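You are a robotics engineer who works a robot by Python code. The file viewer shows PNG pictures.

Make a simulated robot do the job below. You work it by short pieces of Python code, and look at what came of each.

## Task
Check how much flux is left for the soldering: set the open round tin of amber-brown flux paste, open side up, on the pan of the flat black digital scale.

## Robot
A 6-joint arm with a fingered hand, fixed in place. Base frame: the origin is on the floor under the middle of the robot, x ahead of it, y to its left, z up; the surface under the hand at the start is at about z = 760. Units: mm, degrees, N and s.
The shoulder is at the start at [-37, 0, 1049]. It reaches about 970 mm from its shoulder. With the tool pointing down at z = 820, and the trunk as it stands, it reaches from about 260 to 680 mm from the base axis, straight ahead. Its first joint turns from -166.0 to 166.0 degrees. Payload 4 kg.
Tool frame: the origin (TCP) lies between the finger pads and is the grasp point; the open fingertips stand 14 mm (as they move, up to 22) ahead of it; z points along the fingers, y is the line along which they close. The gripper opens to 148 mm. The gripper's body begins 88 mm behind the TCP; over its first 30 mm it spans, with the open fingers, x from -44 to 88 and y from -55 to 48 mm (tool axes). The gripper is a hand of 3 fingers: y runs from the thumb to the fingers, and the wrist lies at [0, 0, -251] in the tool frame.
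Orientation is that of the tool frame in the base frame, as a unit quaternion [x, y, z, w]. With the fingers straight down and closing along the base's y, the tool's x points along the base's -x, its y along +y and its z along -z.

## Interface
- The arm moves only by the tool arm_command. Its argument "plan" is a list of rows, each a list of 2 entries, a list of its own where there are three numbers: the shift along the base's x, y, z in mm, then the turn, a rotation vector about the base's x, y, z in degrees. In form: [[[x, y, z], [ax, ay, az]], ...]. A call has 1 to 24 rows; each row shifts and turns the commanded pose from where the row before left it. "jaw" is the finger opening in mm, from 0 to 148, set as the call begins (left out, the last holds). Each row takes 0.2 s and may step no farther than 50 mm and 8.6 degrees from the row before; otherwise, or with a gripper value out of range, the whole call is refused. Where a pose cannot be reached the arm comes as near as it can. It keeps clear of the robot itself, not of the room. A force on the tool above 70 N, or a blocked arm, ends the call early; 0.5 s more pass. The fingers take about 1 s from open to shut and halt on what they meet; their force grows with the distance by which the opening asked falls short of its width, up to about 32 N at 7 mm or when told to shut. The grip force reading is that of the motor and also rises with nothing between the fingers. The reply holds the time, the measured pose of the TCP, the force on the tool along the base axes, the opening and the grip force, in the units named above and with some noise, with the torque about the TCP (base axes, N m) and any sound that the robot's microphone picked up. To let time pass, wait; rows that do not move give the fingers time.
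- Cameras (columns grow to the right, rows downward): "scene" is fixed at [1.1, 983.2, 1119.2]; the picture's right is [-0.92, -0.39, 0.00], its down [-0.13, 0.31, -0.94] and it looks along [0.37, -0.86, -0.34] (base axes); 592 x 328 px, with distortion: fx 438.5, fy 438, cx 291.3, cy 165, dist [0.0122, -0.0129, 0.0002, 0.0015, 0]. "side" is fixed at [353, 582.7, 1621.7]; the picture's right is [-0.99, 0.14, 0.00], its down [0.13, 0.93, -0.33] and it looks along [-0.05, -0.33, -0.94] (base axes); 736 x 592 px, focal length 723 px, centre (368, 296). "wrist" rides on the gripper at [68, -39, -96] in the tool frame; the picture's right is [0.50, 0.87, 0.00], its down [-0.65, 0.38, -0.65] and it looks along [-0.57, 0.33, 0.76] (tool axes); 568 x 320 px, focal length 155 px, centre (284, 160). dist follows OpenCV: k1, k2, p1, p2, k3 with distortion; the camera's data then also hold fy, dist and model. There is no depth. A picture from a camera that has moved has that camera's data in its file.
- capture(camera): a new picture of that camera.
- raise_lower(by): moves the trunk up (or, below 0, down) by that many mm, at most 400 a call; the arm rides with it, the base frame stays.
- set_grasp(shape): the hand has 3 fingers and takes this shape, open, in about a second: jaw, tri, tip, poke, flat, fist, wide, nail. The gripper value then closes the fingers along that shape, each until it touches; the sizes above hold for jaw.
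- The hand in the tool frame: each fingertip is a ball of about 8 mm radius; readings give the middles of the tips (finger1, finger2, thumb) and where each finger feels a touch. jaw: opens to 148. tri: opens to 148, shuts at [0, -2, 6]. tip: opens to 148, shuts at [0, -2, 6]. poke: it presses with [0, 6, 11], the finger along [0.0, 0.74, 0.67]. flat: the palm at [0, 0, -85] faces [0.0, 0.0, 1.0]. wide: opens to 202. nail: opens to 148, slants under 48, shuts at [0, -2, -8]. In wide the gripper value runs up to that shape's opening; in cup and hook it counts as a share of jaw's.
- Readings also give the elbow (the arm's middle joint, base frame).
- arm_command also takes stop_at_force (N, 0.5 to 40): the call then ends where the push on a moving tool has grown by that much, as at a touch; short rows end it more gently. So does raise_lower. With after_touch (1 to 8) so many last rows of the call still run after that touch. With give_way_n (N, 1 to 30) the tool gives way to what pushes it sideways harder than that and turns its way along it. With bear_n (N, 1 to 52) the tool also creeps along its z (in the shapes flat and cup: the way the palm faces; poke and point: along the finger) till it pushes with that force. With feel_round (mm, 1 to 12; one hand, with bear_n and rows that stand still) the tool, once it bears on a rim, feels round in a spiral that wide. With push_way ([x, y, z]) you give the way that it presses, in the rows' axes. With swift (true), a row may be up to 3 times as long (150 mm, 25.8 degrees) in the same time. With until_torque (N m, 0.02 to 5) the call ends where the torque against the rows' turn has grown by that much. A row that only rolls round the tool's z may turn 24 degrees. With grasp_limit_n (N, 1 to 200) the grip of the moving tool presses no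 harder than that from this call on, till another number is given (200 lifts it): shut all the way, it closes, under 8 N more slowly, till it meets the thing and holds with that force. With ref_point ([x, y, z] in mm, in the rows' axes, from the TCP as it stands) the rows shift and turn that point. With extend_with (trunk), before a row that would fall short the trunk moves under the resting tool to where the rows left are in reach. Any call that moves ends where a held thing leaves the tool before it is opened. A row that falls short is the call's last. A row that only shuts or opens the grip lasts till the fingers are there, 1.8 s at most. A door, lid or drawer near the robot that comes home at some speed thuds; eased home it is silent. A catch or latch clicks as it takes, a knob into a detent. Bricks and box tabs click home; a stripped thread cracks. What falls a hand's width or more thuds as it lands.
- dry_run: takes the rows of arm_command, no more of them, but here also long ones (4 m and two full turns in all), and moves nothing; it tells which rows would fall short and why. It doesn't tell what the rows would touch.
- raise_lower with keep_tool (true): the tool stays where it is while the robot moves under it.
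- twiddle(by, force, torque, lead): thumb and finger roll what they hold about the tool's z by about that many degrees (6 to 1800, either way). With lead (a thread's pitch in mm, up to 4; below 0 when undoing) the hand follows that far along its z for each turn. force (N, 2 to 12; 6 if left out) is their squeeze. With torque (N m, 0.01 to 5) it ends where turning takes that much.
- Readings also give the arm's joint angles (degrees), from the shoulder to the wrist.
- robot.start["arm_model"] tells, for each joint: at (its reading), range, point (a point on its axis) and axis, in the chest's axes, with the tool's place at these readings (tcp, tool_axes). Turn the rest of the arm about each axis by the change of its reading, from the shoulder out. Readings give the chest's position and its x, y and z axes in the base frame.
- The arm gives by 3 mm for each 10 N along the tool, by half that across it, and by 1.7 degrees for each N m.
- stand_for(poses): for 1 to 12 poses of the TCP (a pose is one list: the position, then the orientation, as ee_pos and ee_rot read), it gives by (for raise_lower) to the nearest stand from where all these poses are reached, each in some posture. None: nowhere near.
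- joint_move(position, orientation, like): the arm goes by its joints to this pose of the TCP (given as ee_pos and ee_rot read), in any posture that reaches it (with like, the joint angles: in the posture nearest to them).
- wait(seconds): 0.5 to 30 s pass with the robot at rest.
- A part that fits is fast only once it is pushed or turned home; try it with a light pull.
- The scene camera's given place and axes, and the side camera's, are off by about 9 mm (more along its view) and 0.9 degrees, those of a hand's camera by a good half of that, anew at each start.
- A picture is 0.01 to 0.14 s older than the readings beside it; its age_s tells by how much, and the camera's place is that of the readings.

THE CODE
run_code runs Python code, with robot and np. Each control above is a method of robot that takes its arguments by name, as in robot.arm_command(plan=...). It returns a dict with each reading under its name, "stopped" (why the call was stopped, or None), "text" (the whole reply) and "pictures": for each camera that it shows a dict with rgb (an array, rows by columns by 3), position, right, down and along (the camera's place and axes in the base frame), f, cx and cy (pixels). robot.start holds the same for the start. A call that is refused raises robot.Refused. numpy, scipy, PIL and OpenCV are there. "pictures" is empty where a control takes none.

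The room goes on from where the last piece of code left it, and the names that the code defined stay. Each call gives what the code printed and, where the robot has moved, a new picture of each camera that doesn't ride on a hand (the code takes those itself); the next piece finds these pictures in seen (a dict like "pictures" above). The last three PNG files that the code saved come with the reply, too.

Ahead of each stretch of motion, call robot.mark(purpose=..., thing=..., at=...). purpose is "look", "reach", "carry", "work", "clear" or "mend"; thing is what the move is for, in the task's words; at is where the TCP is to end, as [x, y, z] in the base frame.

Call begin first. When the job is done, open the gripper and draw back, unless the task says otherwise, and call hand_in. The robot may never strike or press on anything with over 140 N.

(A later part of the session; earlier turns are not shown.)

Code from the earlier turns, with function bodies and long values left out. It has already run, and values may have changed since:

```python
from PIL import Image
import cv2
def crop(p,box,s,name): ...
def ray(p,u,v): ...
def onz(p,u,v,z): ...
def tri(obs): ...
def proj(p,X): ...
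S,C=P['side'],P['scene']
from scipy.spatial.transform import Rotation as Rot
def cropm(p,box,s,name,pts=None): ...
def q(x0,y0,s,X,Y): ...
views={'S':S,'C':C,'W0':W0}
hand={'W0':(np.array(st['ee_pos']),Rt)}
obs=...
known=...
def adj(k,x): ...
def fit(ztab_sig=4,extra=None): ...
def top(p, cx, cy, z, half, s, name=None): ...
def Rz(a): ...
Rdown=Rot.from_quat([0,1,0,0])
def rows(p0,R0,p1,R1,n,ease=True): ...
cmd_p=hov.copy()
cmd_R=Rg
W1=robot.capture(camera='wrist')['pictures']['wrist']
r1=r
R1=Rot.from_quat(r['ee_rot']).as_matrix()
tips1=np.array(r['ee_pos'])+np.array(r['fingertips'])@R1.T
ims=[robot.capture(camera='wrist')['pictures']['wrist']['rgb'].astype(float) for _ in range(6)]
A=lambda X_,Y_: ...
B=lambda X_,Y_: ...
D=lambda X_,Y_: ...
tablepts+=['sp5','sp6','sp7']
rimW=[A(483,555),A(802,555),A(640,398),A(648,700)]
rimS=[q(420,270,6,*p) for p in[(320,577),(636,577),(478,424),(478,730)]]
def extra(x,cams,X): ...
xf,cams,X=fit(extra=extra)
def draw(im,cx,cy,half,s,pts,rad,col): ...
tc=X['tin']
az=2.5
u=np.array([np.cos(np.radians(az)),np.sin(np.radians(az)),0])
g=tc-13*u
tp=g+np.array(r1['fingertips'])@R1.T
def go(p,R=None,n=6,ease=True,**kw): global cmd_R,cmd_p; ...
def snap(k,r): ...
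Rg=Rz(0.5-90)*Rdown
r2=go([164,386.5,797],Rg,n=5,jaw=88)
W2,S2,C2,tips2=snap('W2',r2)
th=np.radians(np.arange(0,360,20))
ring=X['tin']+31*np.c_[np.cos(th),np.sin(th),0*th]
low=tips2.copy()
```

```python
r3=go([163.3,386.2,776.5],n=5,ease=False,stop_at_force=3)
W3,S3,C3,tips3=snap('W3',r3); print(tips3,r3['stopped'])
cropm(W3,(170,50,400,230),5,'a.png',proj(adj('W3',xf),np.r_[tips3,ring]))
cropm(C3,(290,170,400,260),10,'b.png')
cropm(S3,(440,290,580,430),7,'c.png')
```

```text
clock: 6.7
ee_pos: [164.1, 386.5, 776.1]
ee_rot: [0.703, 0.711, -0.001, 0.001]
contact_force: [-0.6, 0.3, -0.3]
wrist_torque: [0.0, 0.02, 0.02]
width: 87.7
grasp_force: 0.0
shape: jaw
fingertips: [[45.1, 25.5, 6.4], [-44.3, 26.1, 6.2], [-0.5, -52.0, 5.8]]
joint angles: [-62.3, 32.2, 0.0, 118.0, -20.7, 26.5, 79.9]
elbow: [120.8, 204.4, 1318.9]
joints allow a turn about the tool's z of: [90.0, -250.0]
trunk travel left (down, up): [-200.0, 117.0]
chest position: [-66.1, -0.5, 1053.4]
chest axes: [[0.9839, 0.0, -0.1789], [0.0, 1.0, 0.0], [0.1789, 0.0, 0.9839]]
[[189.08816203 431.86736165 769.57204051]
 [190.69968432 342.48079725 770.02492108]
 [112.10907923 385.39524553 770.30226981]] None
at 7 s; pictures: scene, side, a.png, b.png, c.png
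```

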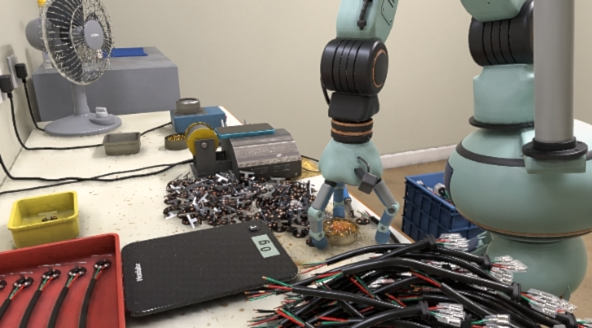

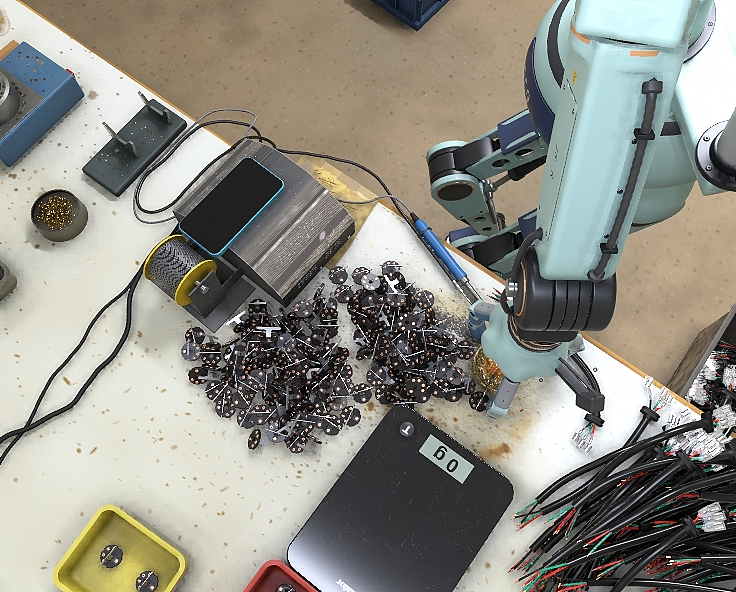

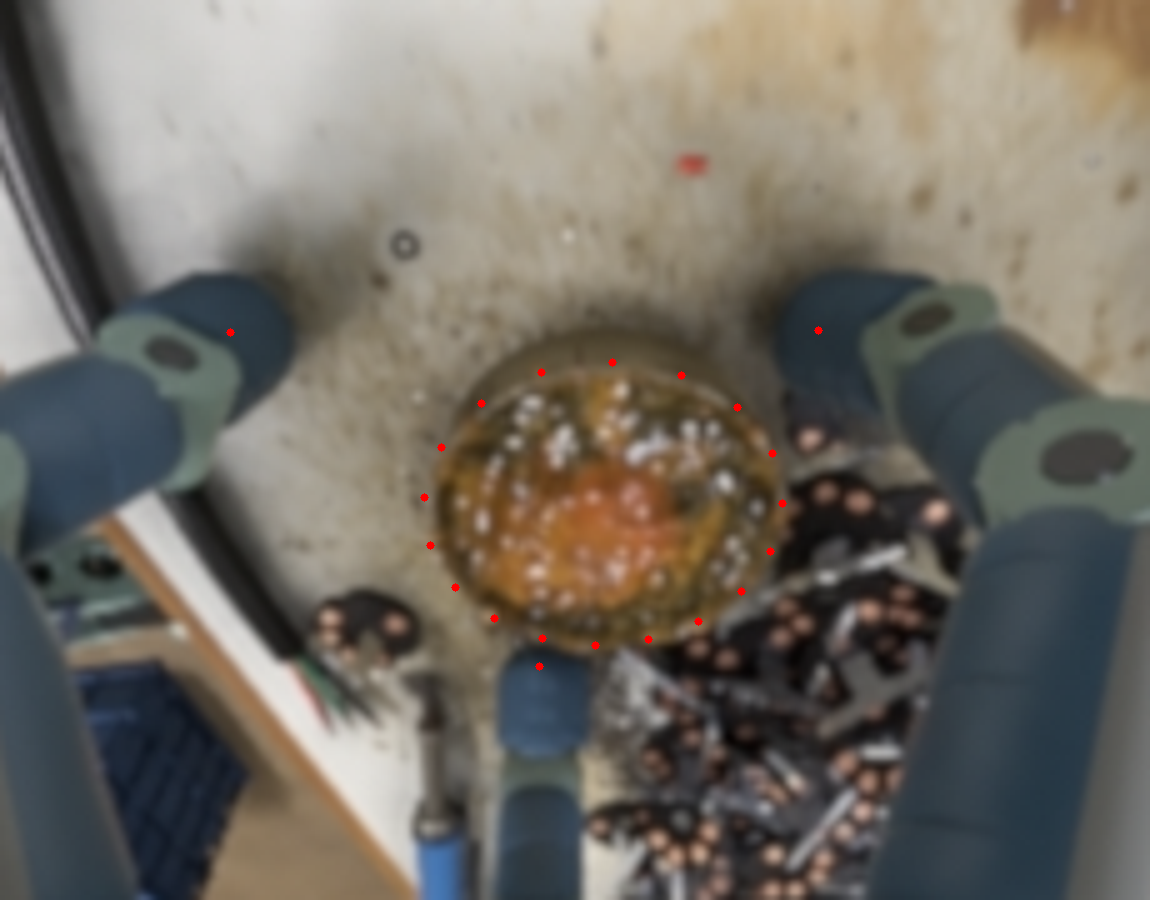

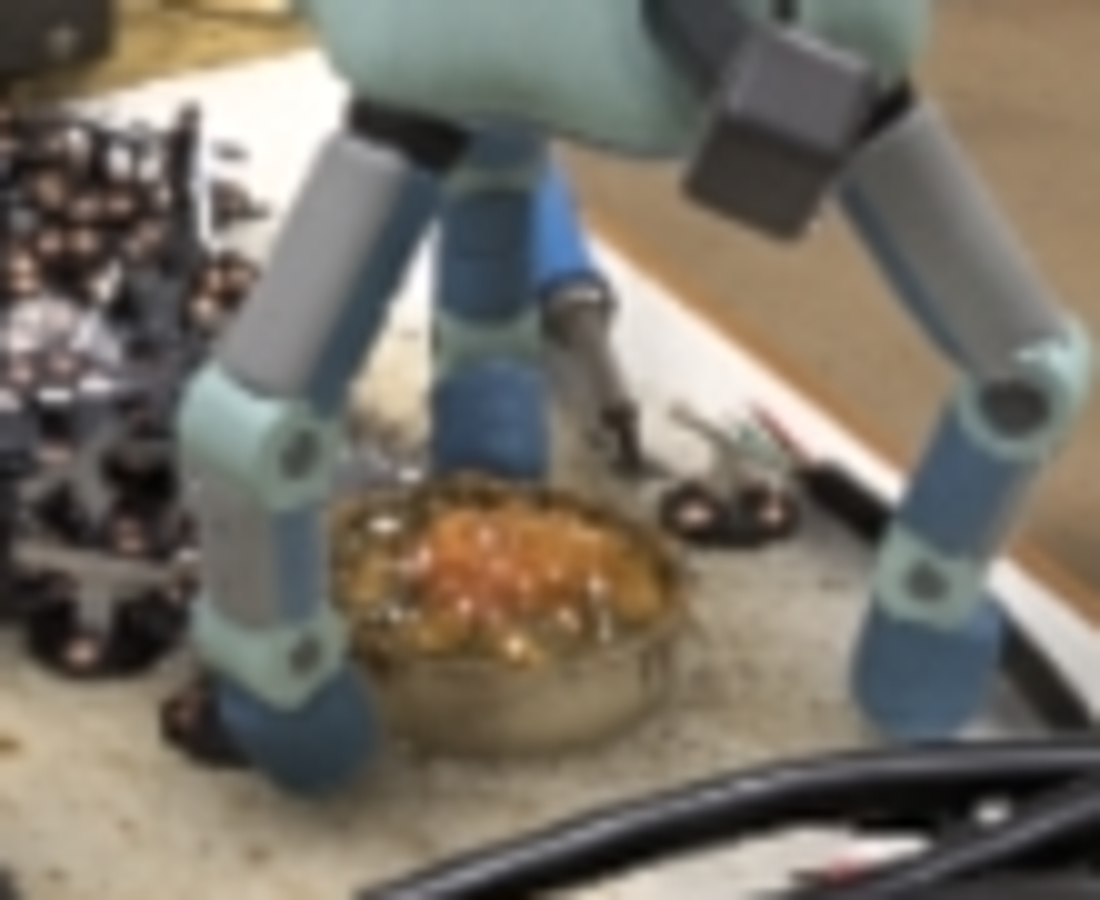

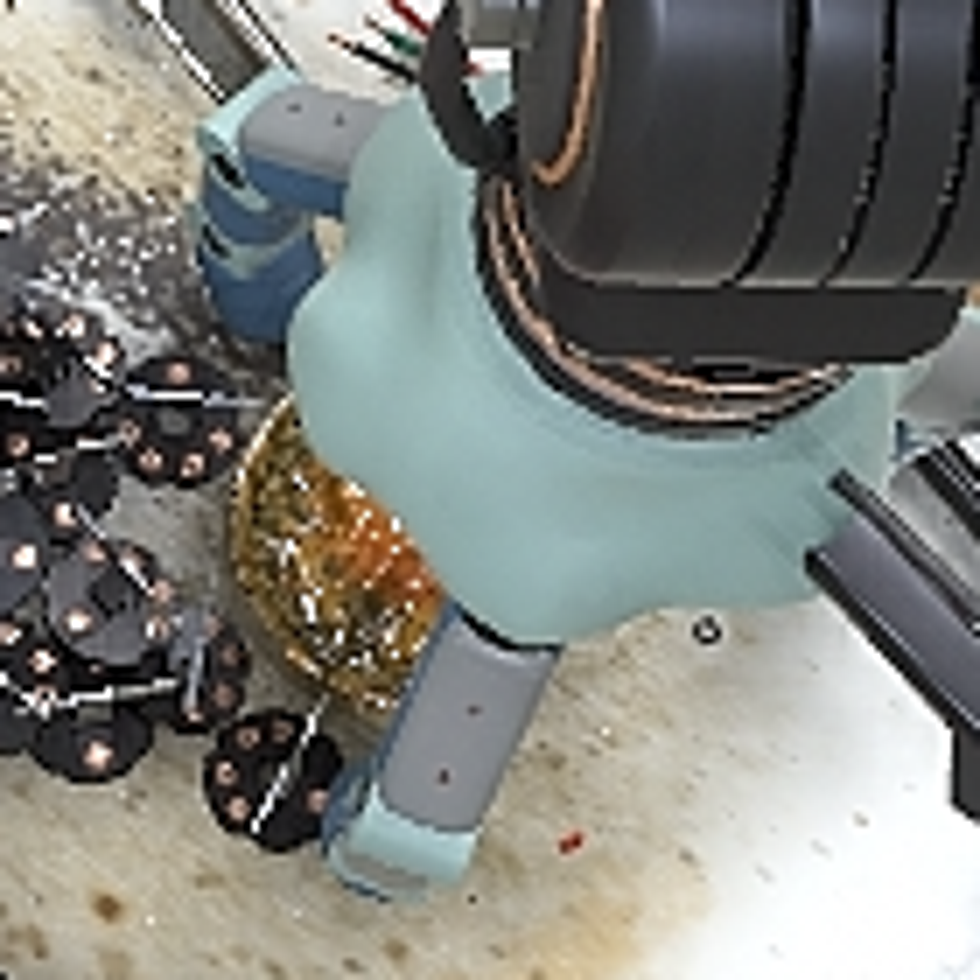

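```python
Z=[[0,0,0],[0,0,0]]
r4=robot.arm_command(plan=[Z]*3,jaw=0,grasp_limit_n=7)
print(r4['text'])
W4,S4,C4,tips4=snap('W4',r4); print(tips4)
cropm(W4,(170,50,400,230),5,'a.png',proj(adj('W4',xf),np.r_[tips4,ring]))
cropm(C4,(290,170,400,260),10,'b.png')
cropm(S4,(440,290,580,430),7,'c.png')
```

```text
clock: 9.0
ee_pos: [164.1, 386.4, 775.8]
ee_rot: [0.703, 0.711, -0.001, 0.001]
contact_force: [-0.5, 1.2, 1.0]
mean force: [0.27, 0.08, -0.08]
wrist_torque: [0.01, 0.0, 0.02]
width: 48.8
grasp_force: 6.9
shape: jaw
fingertips: [[35.2, 19.7, 5.6], [-34.6, 20.0, 6.1], [0.3, -23.6, 5.8]]
touch: [[30.6, 17.8, 6.6], [-30.2, 18.9, 5.8], [-0.4, -18.7, 6.0]]
joint angles: [-62.3, 32.3, 0.0, 118.0, -20.7, 26.5, 79.9]
elbow: [124.9, 206.2, 1320.8]
joints allow a turn about the tool's z of: [90.0, -250.0]
trunk travel left (down, up): [-200.0, 117.0]
chest position: [-66.0, -0.5, 1053.4]
chest axes: [[0.9839, 0.0, -0.1789], [0.0, 1.0, 0.0], [0.1789, 0.0, 0.9839]]
[[183.40053934 421.80467085 770.10013484]
 [184.49031741 352.01139865 769.79757935]
 [140.49820912 386.41653803 769.99955228]]
at 9 s; pictures: scene, side, a.png, b.png, c.png
```

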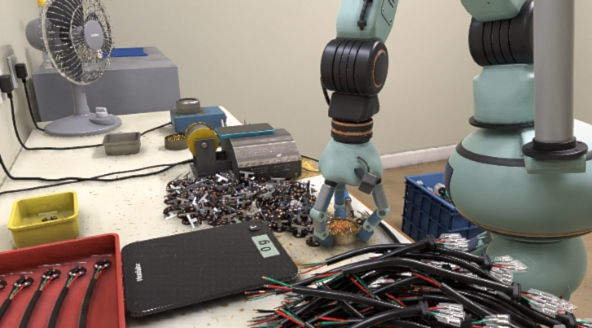

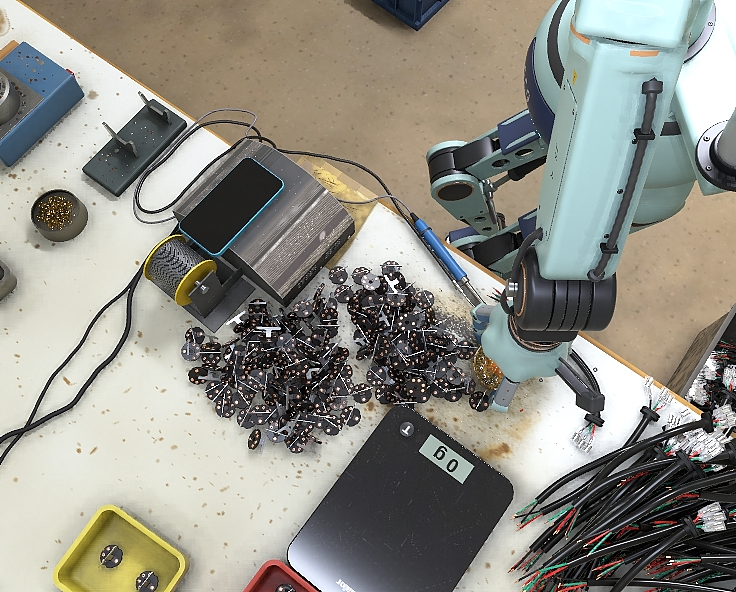

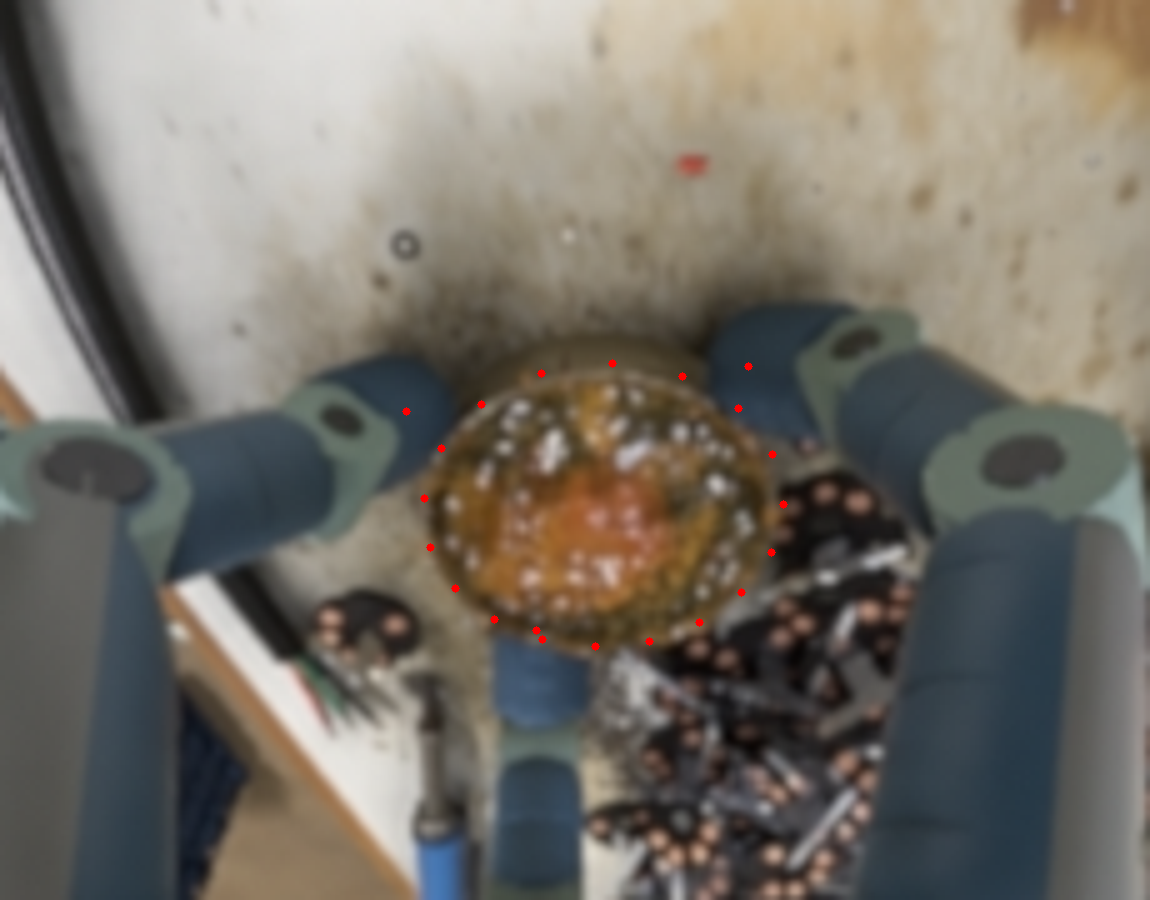

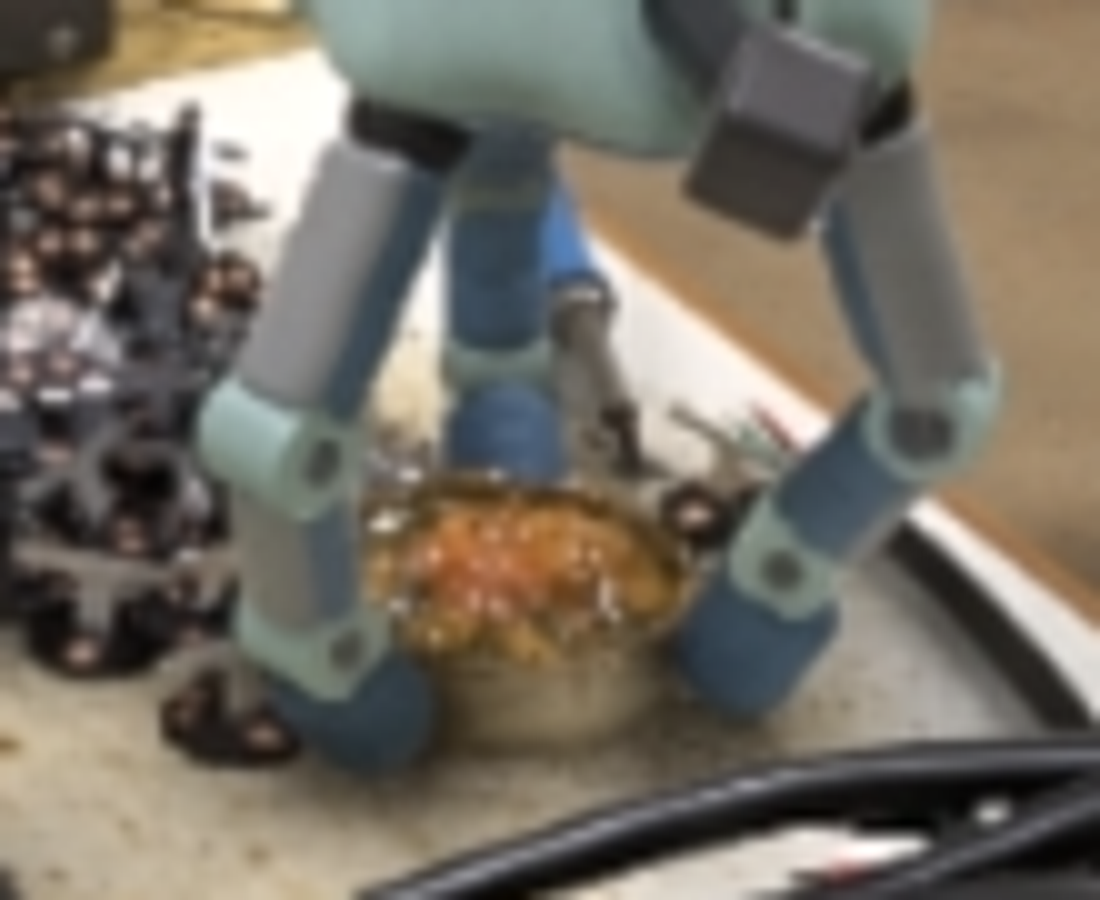

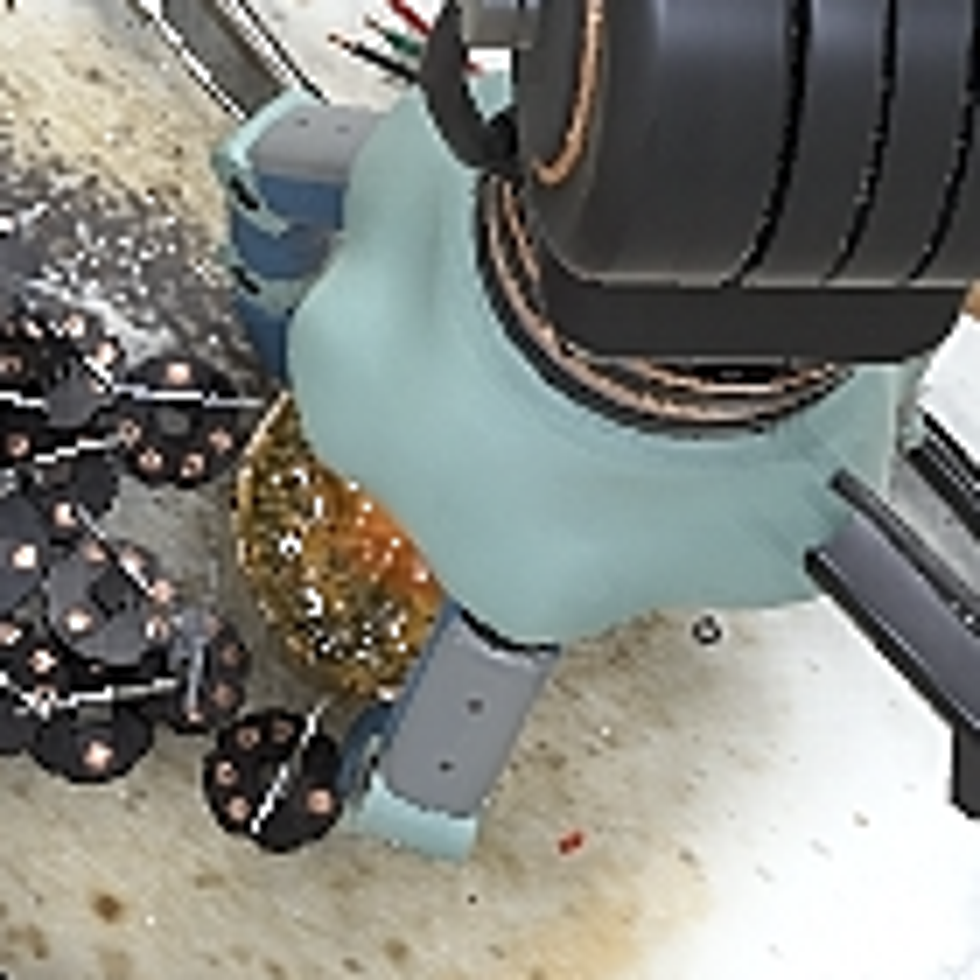

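```python
robot.mark(purpose='carry',thing='open round tin of flux paste',at=[315,554,794])
plan=[[[-1.5,0,3],[0,0,0]],[[-1.5,0,8],[0,0,0]],[[0,0,13],[0,0,0]],[[3,3,15],[0,0,0]],[[6,7,11],[0,0,0]]]
r5=robot.arm_command(plan=plan); cmd_p=cmd_p+np.sum([p[0] for p in plan],0)
print(r5['text'])
W5,S5,C5,tips5=snap('W5',r5); print(tips5)
cropm(W5,(170,50,400,230),5,'a.png')
cropm(C5,(290,150,400,260),9,'b.png')
```

```text
clock: 10.4
ee_pos: [170.5, 396.0, 826.7]
ee_rot: [0.703, 0.711, -0.001, 0.001]
contact_force: [-0.6, 0.4, 0.2]
wrist_torque: [0.03, 0.06, 0.02]
width: 49.5
grasp_force: 6.4
shape: jaw
fingertips: [[35.2, 19.7, 5.6], [-34.6, 20.0, 6.1], [-0.1, -24.3, 4.5]]
touch: [[29.1, 17.6, 5.8], [-29.6, 19.2, 6.3], [-0.4, -18.7, 4.8]]
joint angles: [-63.3, 27.0, 0.0, 115.6, -16.5, 34.0, 76.0]
elbow: [108.9, 185.2, 1342.3]
joints allow a turn about the tool's z of: [90.0, -250.0]
trunk travel left (down, up): [-200.0, 117.0]
chest position: [-66.1, -0.4, 1053.4]
chest axes: [[0.9839, 0.0, -0.1789], [0.0, 1.0, -0.0001], [0.1789, 0.0001, 0.9839]]
[[189.80053934 431.40467085 821.00013484]
 [190.89031741 361.61139865 820.69757935]
 [146.20275914 395.6123221  822.20068978]]
at 10 s; pictures: scene, side, a.png, b.png
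```

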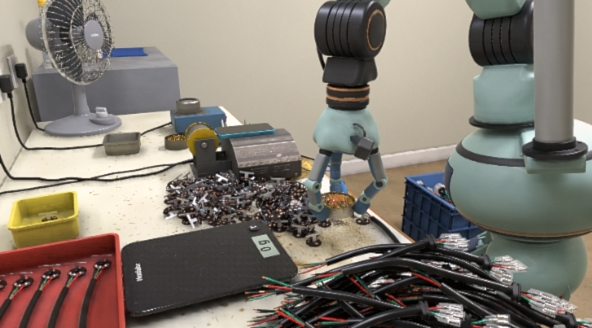

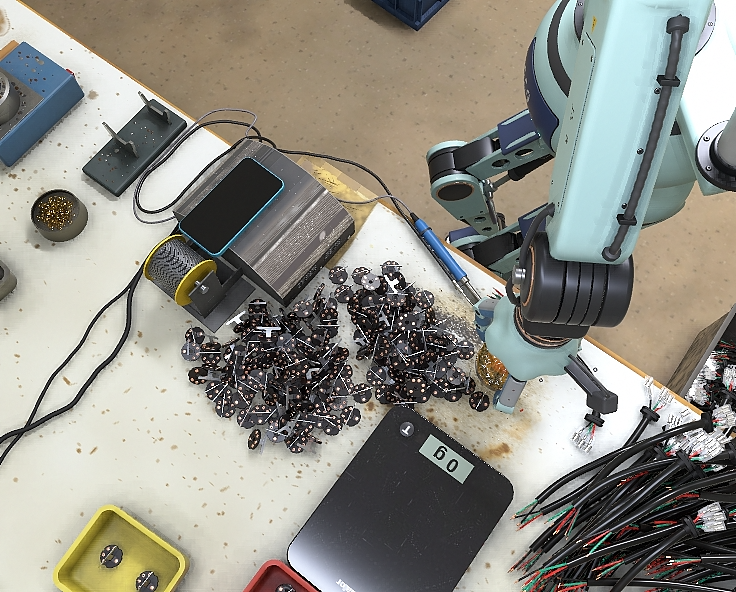

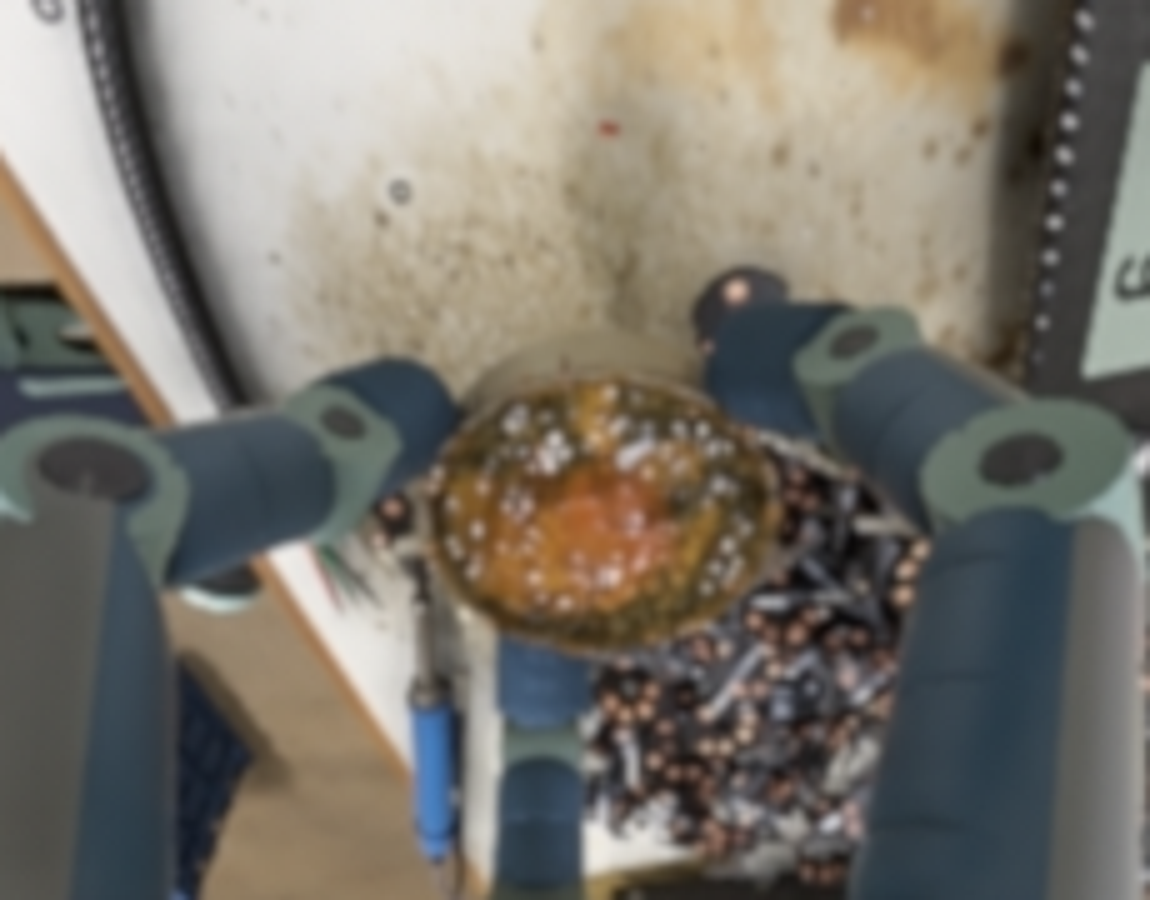

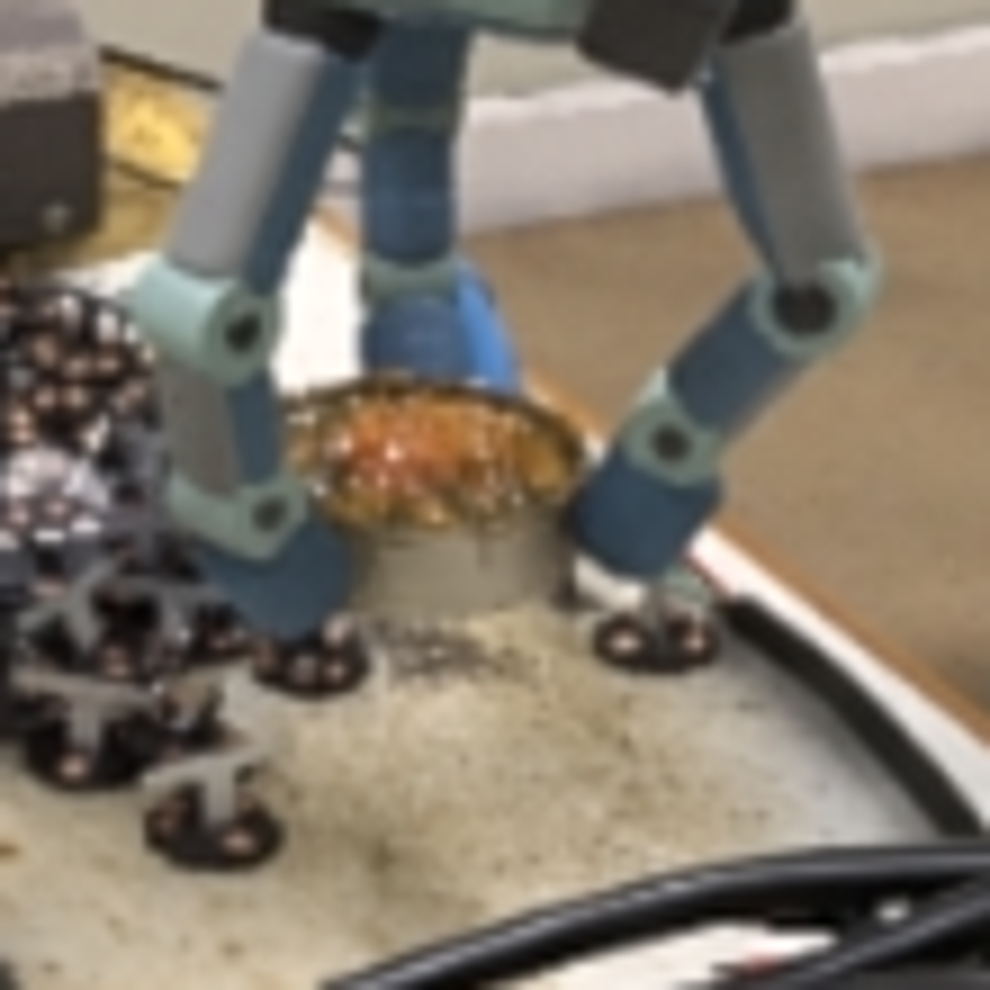

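```python
tgt=np.array([314,552,805.])
n=9; t=np.linspace(0,1,n+1); s=t*t*(3-2*t)
pts=cmd_p+np.outer(s,tgt-cmd_p); pts[:,2]=cmd_p[2]+(tgt[2]-cmd_p[2])*t**3+8*np.sin(np.pi*t)
plan=[[d.round(3).tolist(),[0,0,0]] for d in np.diff(pts,axis=0)]
r6=robot.arm_command(plan=plan); cmd_p=tgt.copy()
print(r6['text'])
W6,S6,C6,tips6=snap('W6',r6); print(tips6)
cropm(W6,(100,0,500,260),3,'a.png')
cropm(C6,(120,170,320,328),5,'b.png')
```

```text
clock: 12.7
ee_pos: [314.4, 551.9, 804.5]
ee_rot: [0.703, 0.711, 0.001, 0.002]
contact_force: [-0.1, -0.3, -0.6]
wrist_torque: [0.0, 0.02, 0.01]
width: 49.4
grasp_force: 7.3
shape: jaw
fingertips: [[35.2, 19.7, 5.6], [-34.8, 21.2, 5.8], [0.6, -23.3, 5.2]]
touch: [[29.8, 18.9, 6.3], [-29.0, 19.7, 5.7], [-0.5, -17.0, 5.9]]
joint angles: [-58.1, 53.7, 0.0, 63.0, -10.5, 58.1, 62.6]
elbow: [164.5, 275.9, 1204.9]
joints allow a turn about the tool's z of: [110.0, -230.0]
trunk travel left (down, up): [-200.0, 117.0]
chest position: [-66.1, -0.4, 1053.4]
chest axes: [[0.9839, 0.0, -0.1788], [0.0, 1.0, -0.0001], [0.1788, 0.0001, 0.9839]]
[[333.72418551 587.31288992 798.93285691]
 [336.01676604 517.33414005 798.83989827]
 [291.11702001 552.22902169 799.20051064]]
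at 13 s; pictures: scene, side, a.png, b.png
```

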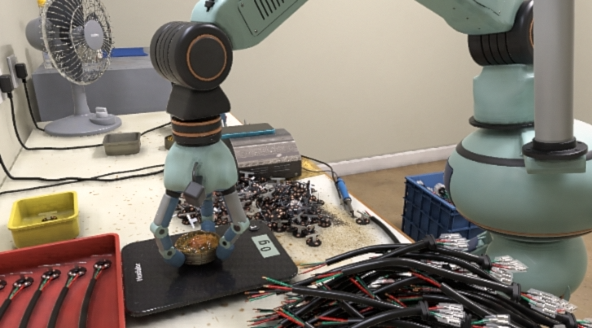

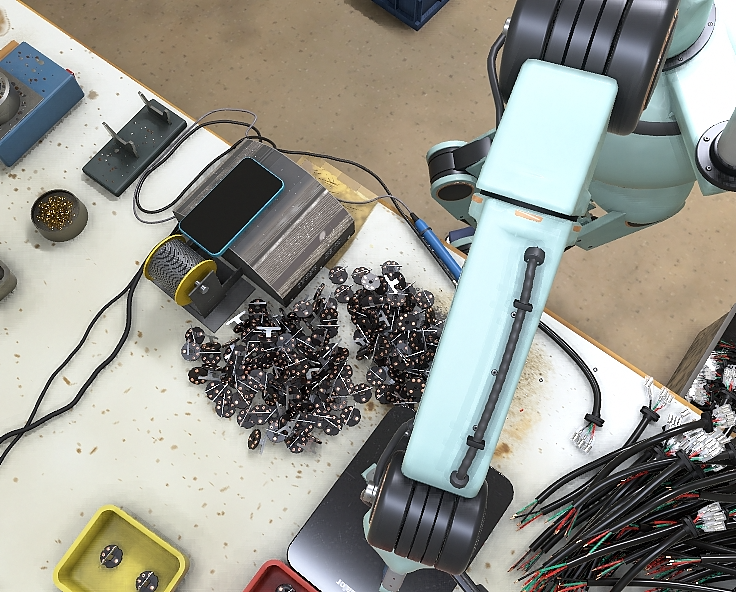

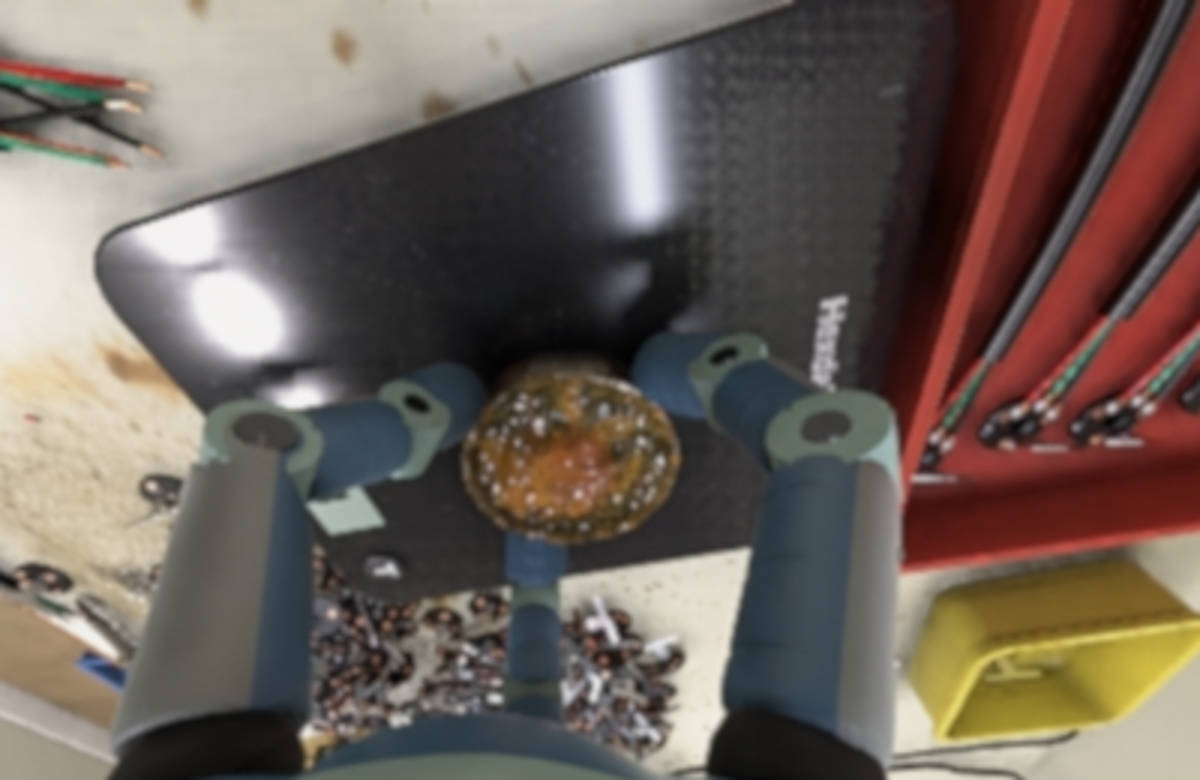

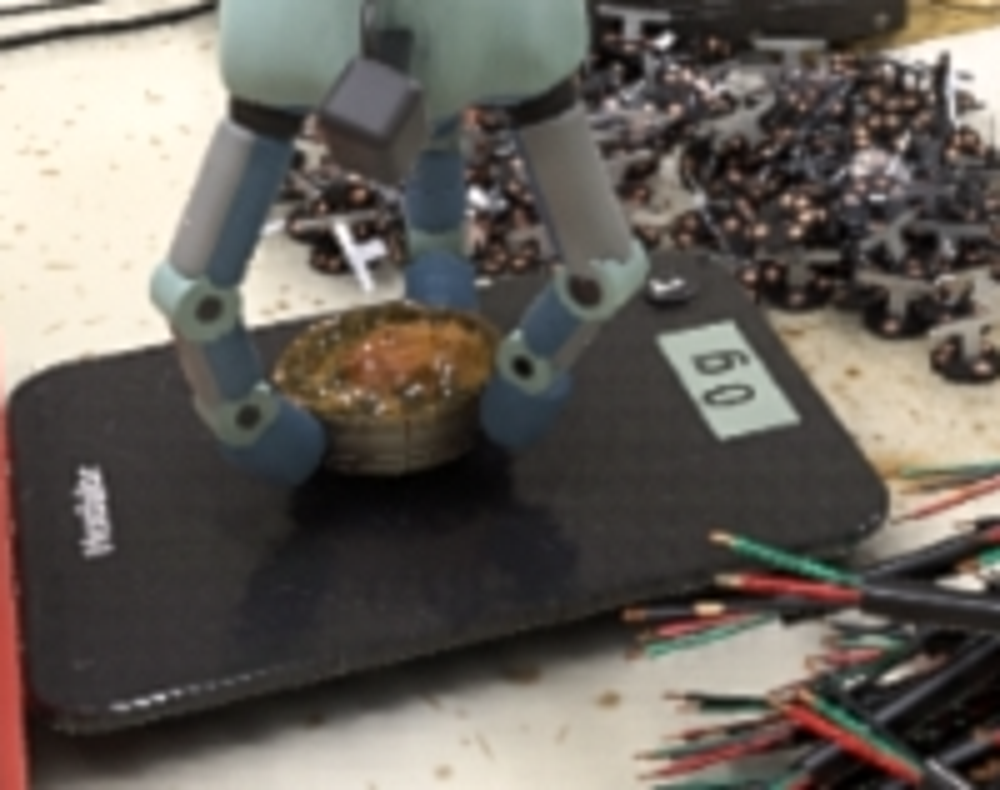

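```python
plan=[[[0,0,-d],[0,0,0]] for d in(3,3,2,1.5,1,1,1,1)]
r7=robot.arm_command(plan=plan,stop_at_force=2)
print(r7['text'],r7['stopped'])
W7,S7,C7,tips7=snap('W7',r7); print(tips7)
cropm(C7,(120,170,320,328),5,'b.png')
```

```text
clock: 14.9
ee_pos: [315.1, 549.9, 793.7]
ee_rot: [0.703, 0.711, 0.002, 0.002]
contact_force: [0.0, -0.1, 0.4]
wrist_torque: [0.0, -0.02, 0.04]
width: 49.5
grasp_force: 7.2
shape: jaw
fingertips: [[35.2, 19.7, 5.6], [-34.8, 21.2, 5.8], [0.6, -23.3, 5.2]]
touch: [[30.8, 18.7, 4.9], [-28.9, 19.1, 6.4], [-0.1, -17.1, 4.7]]
joint angles: [-57.9, 54.6, 0.0, 63.2, -10.7, 57.0, 62.7]
elbow: [165.0, 276.3, 1199.8]
joints allow a turn about the tool's z of: [110.0, -230.0]
trunk travel left (down, up): [-200.0, 117.0]
chest position: [-66.1, -0.5, 1053.4]
chest axes: [[0.9839, 0.0, -0.1788], [0.0, 1.0, 0.0], [0.1788, 0.0, 0.9839]]
stopped in row 8: the force on the tool changed by as much as was asked; the commanded pose now lies on the row's line, as far along as the tool got stopped in row 8: the force on the tool changed by as much as was asked; the commanded pose now lies on the row's line, as far along as the tool got
[[334.43181874 585.32083066 788.21041533]
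 [336.72487772 515.34229068 788.02114534]
 [291.82449442 550.23648936 788.36824468]]
at 15 s; pictures: scene, side, b.png
```

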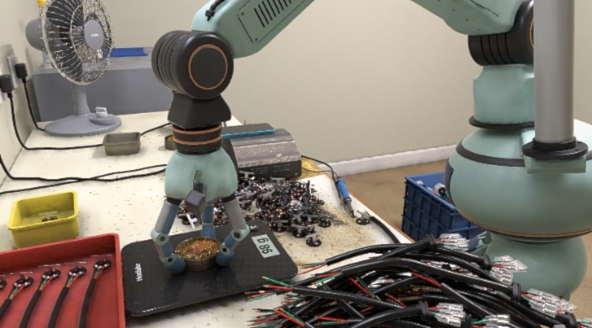

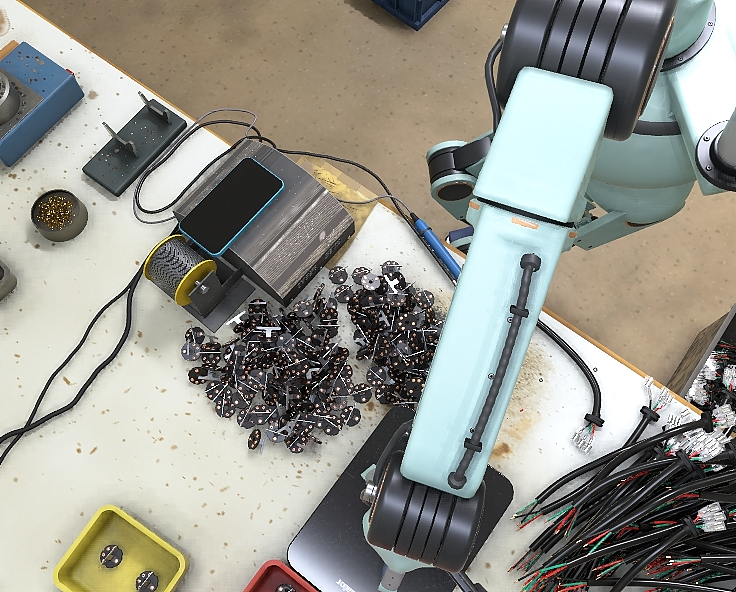

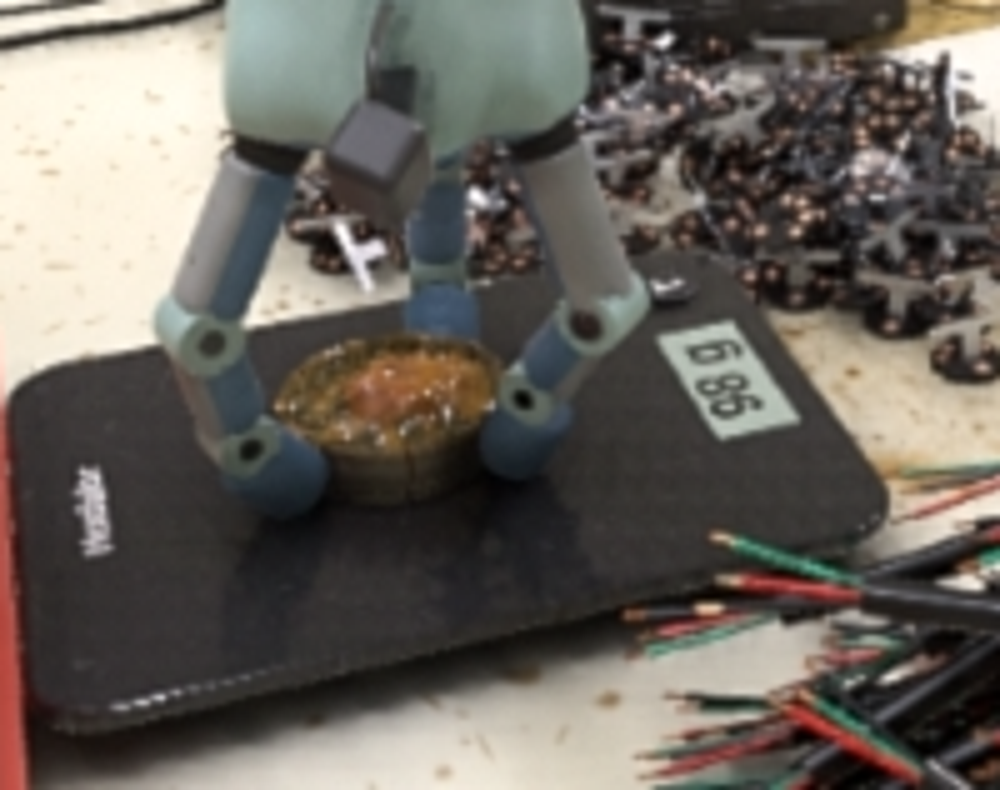

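```python
robot.mark(purpose='clear',thing='open round tin of flux paste',at=[315,500,930])
r8=robot.arm_command(plan=[Z]*2,jaw=100)
print(r8['text'])
if r8['width']>90 and not r8.get('touch'):
    plan=[[[0,y,z],[0,0,0]] for y,z in((0,6),(0,16),(-3,26),(-10,30),(-15,27),(-14,20),(-8,11))]
    r9=robot.arm_command(plan=plan)
    print(r9['text'])
    W9,S9,C9,tips9=snap('W9',r9)
    cropm(W9,(100,0,500,260),3,'a.png')
    cropm(C9,(120,170,400,328),4,'b.png')
```

```text
clock: 16.2
ee_pos: [315.1, 549.9, 793.6]
ee_rot: [0.703, 0.711, 0.002, 0.002]
contact_force: [-0.6, 0.0, -0.5]
mean force: [-0.05, -0.1, 0.01]
wrist_torque: [-0.01, 0.01, -0.04]
width: 101.9
grasp_force: 0.0
shape: jaw
fingertips: [[50.4, 29.0, 5.5], [-51.1, 28.8, 5.8], [-0.6, -56.8, 5.9]]
joint angles: [-57.9, 54.6, 0.0, 63.2, -10.7, 57.0, 62.6]
elbow: [165.0, 276.3, 1199.8]
joints allow a turn about the tool's z of: [110.0, -230.0]
trunk travel left (down, up): [-200.0, 117.0]
chest position: [-66.1, -0.5, 1053.4]
chest axes: [[0.9839, 0.0, -0.1789], [0.0, 1.0, 0.0], [0.1789, 0.0, 0.9839]]
clock: 18.1
ee_pos: [314.2, 501.6, 928.1]
ee_rot: [0.703, 0.711, 0.003, 0.002]
contact_force: [0.2, -0.6, -0.3]
wrist_torque: [-0.02, -0.03, -0.04]
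width: 102.0
grasp_force: 0.0
shape: jaw
fingertips: [[50.4, 29.1, 5.7], [-51.1, 28.8, 5.8], [-0.6, -56.8, 5.9]]
joint angles: [-57.3, 37.5, 0.0, 72.6, -9.8, 64.4, 60.5]
elbow: [148.5, 218.1, 1292.6]
joints allow a turn about the tool's z of: [110.0, -230.0]
trunk travel left (down, up): [-200.0, 117.0]
chest position: [-66.0, -0.4, 1053.4]
chest axes: [[0.9839, 0.0, -0.179], [0.0, 1.0, -0.0001], [0.179, 0.0001, 0.9839]]
at 18 s; pictures: scene, side, a.png, b.png
```

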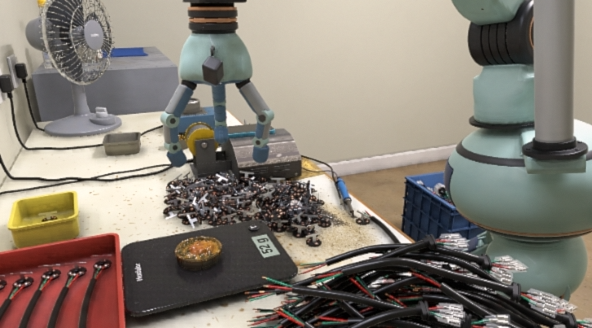

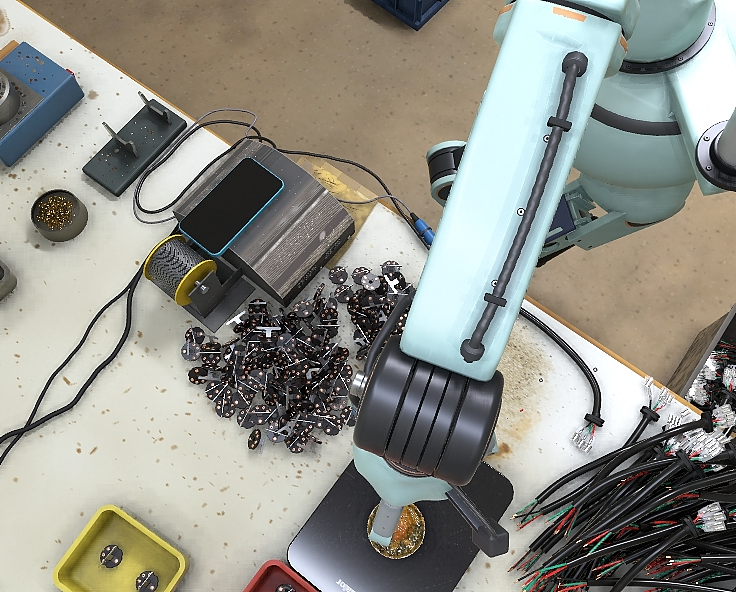

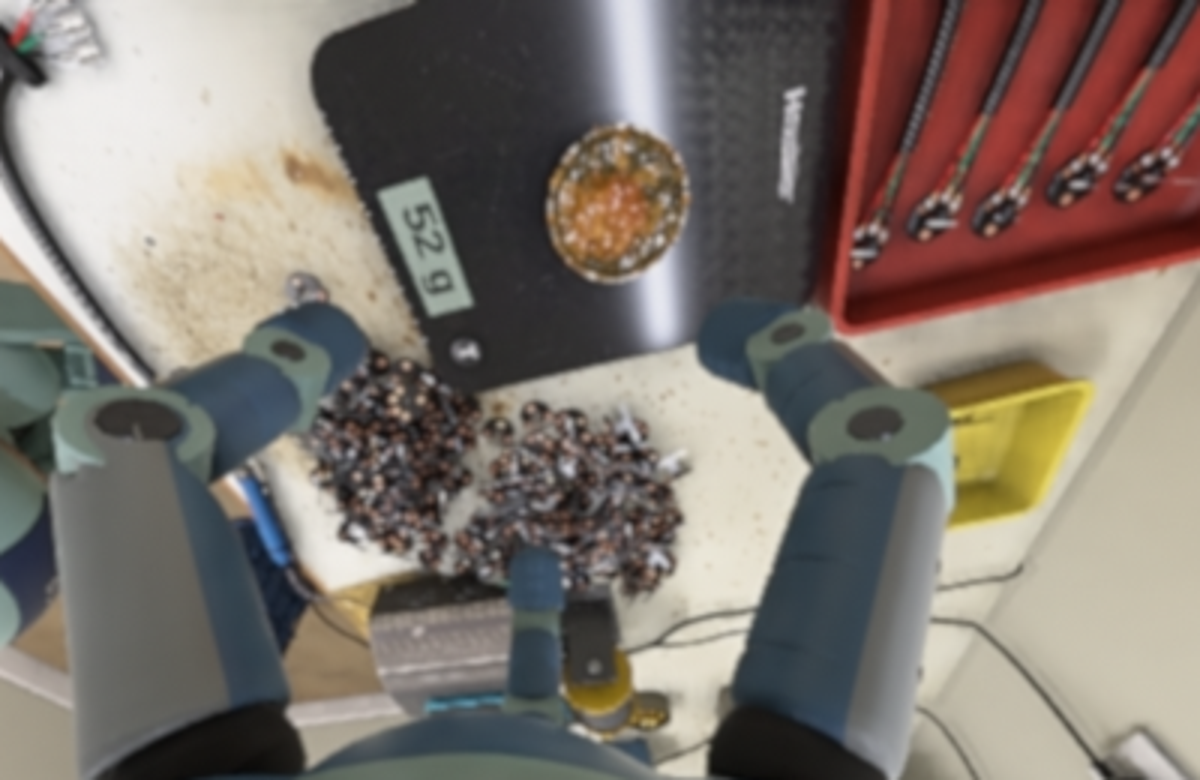

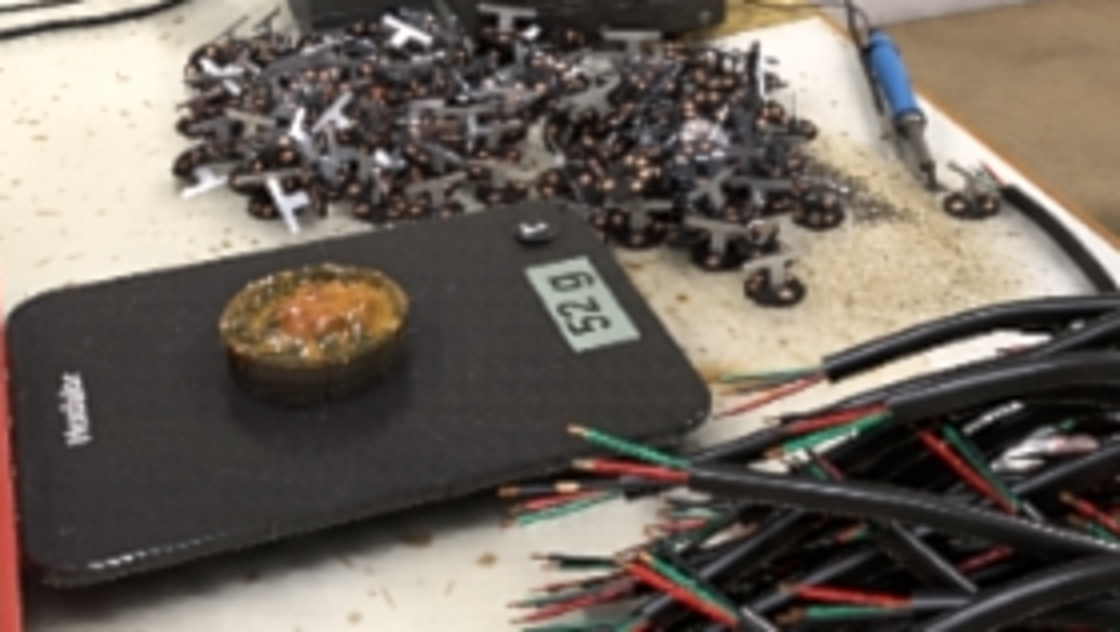

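Request:
hand_in()

```text
Handed in.
```

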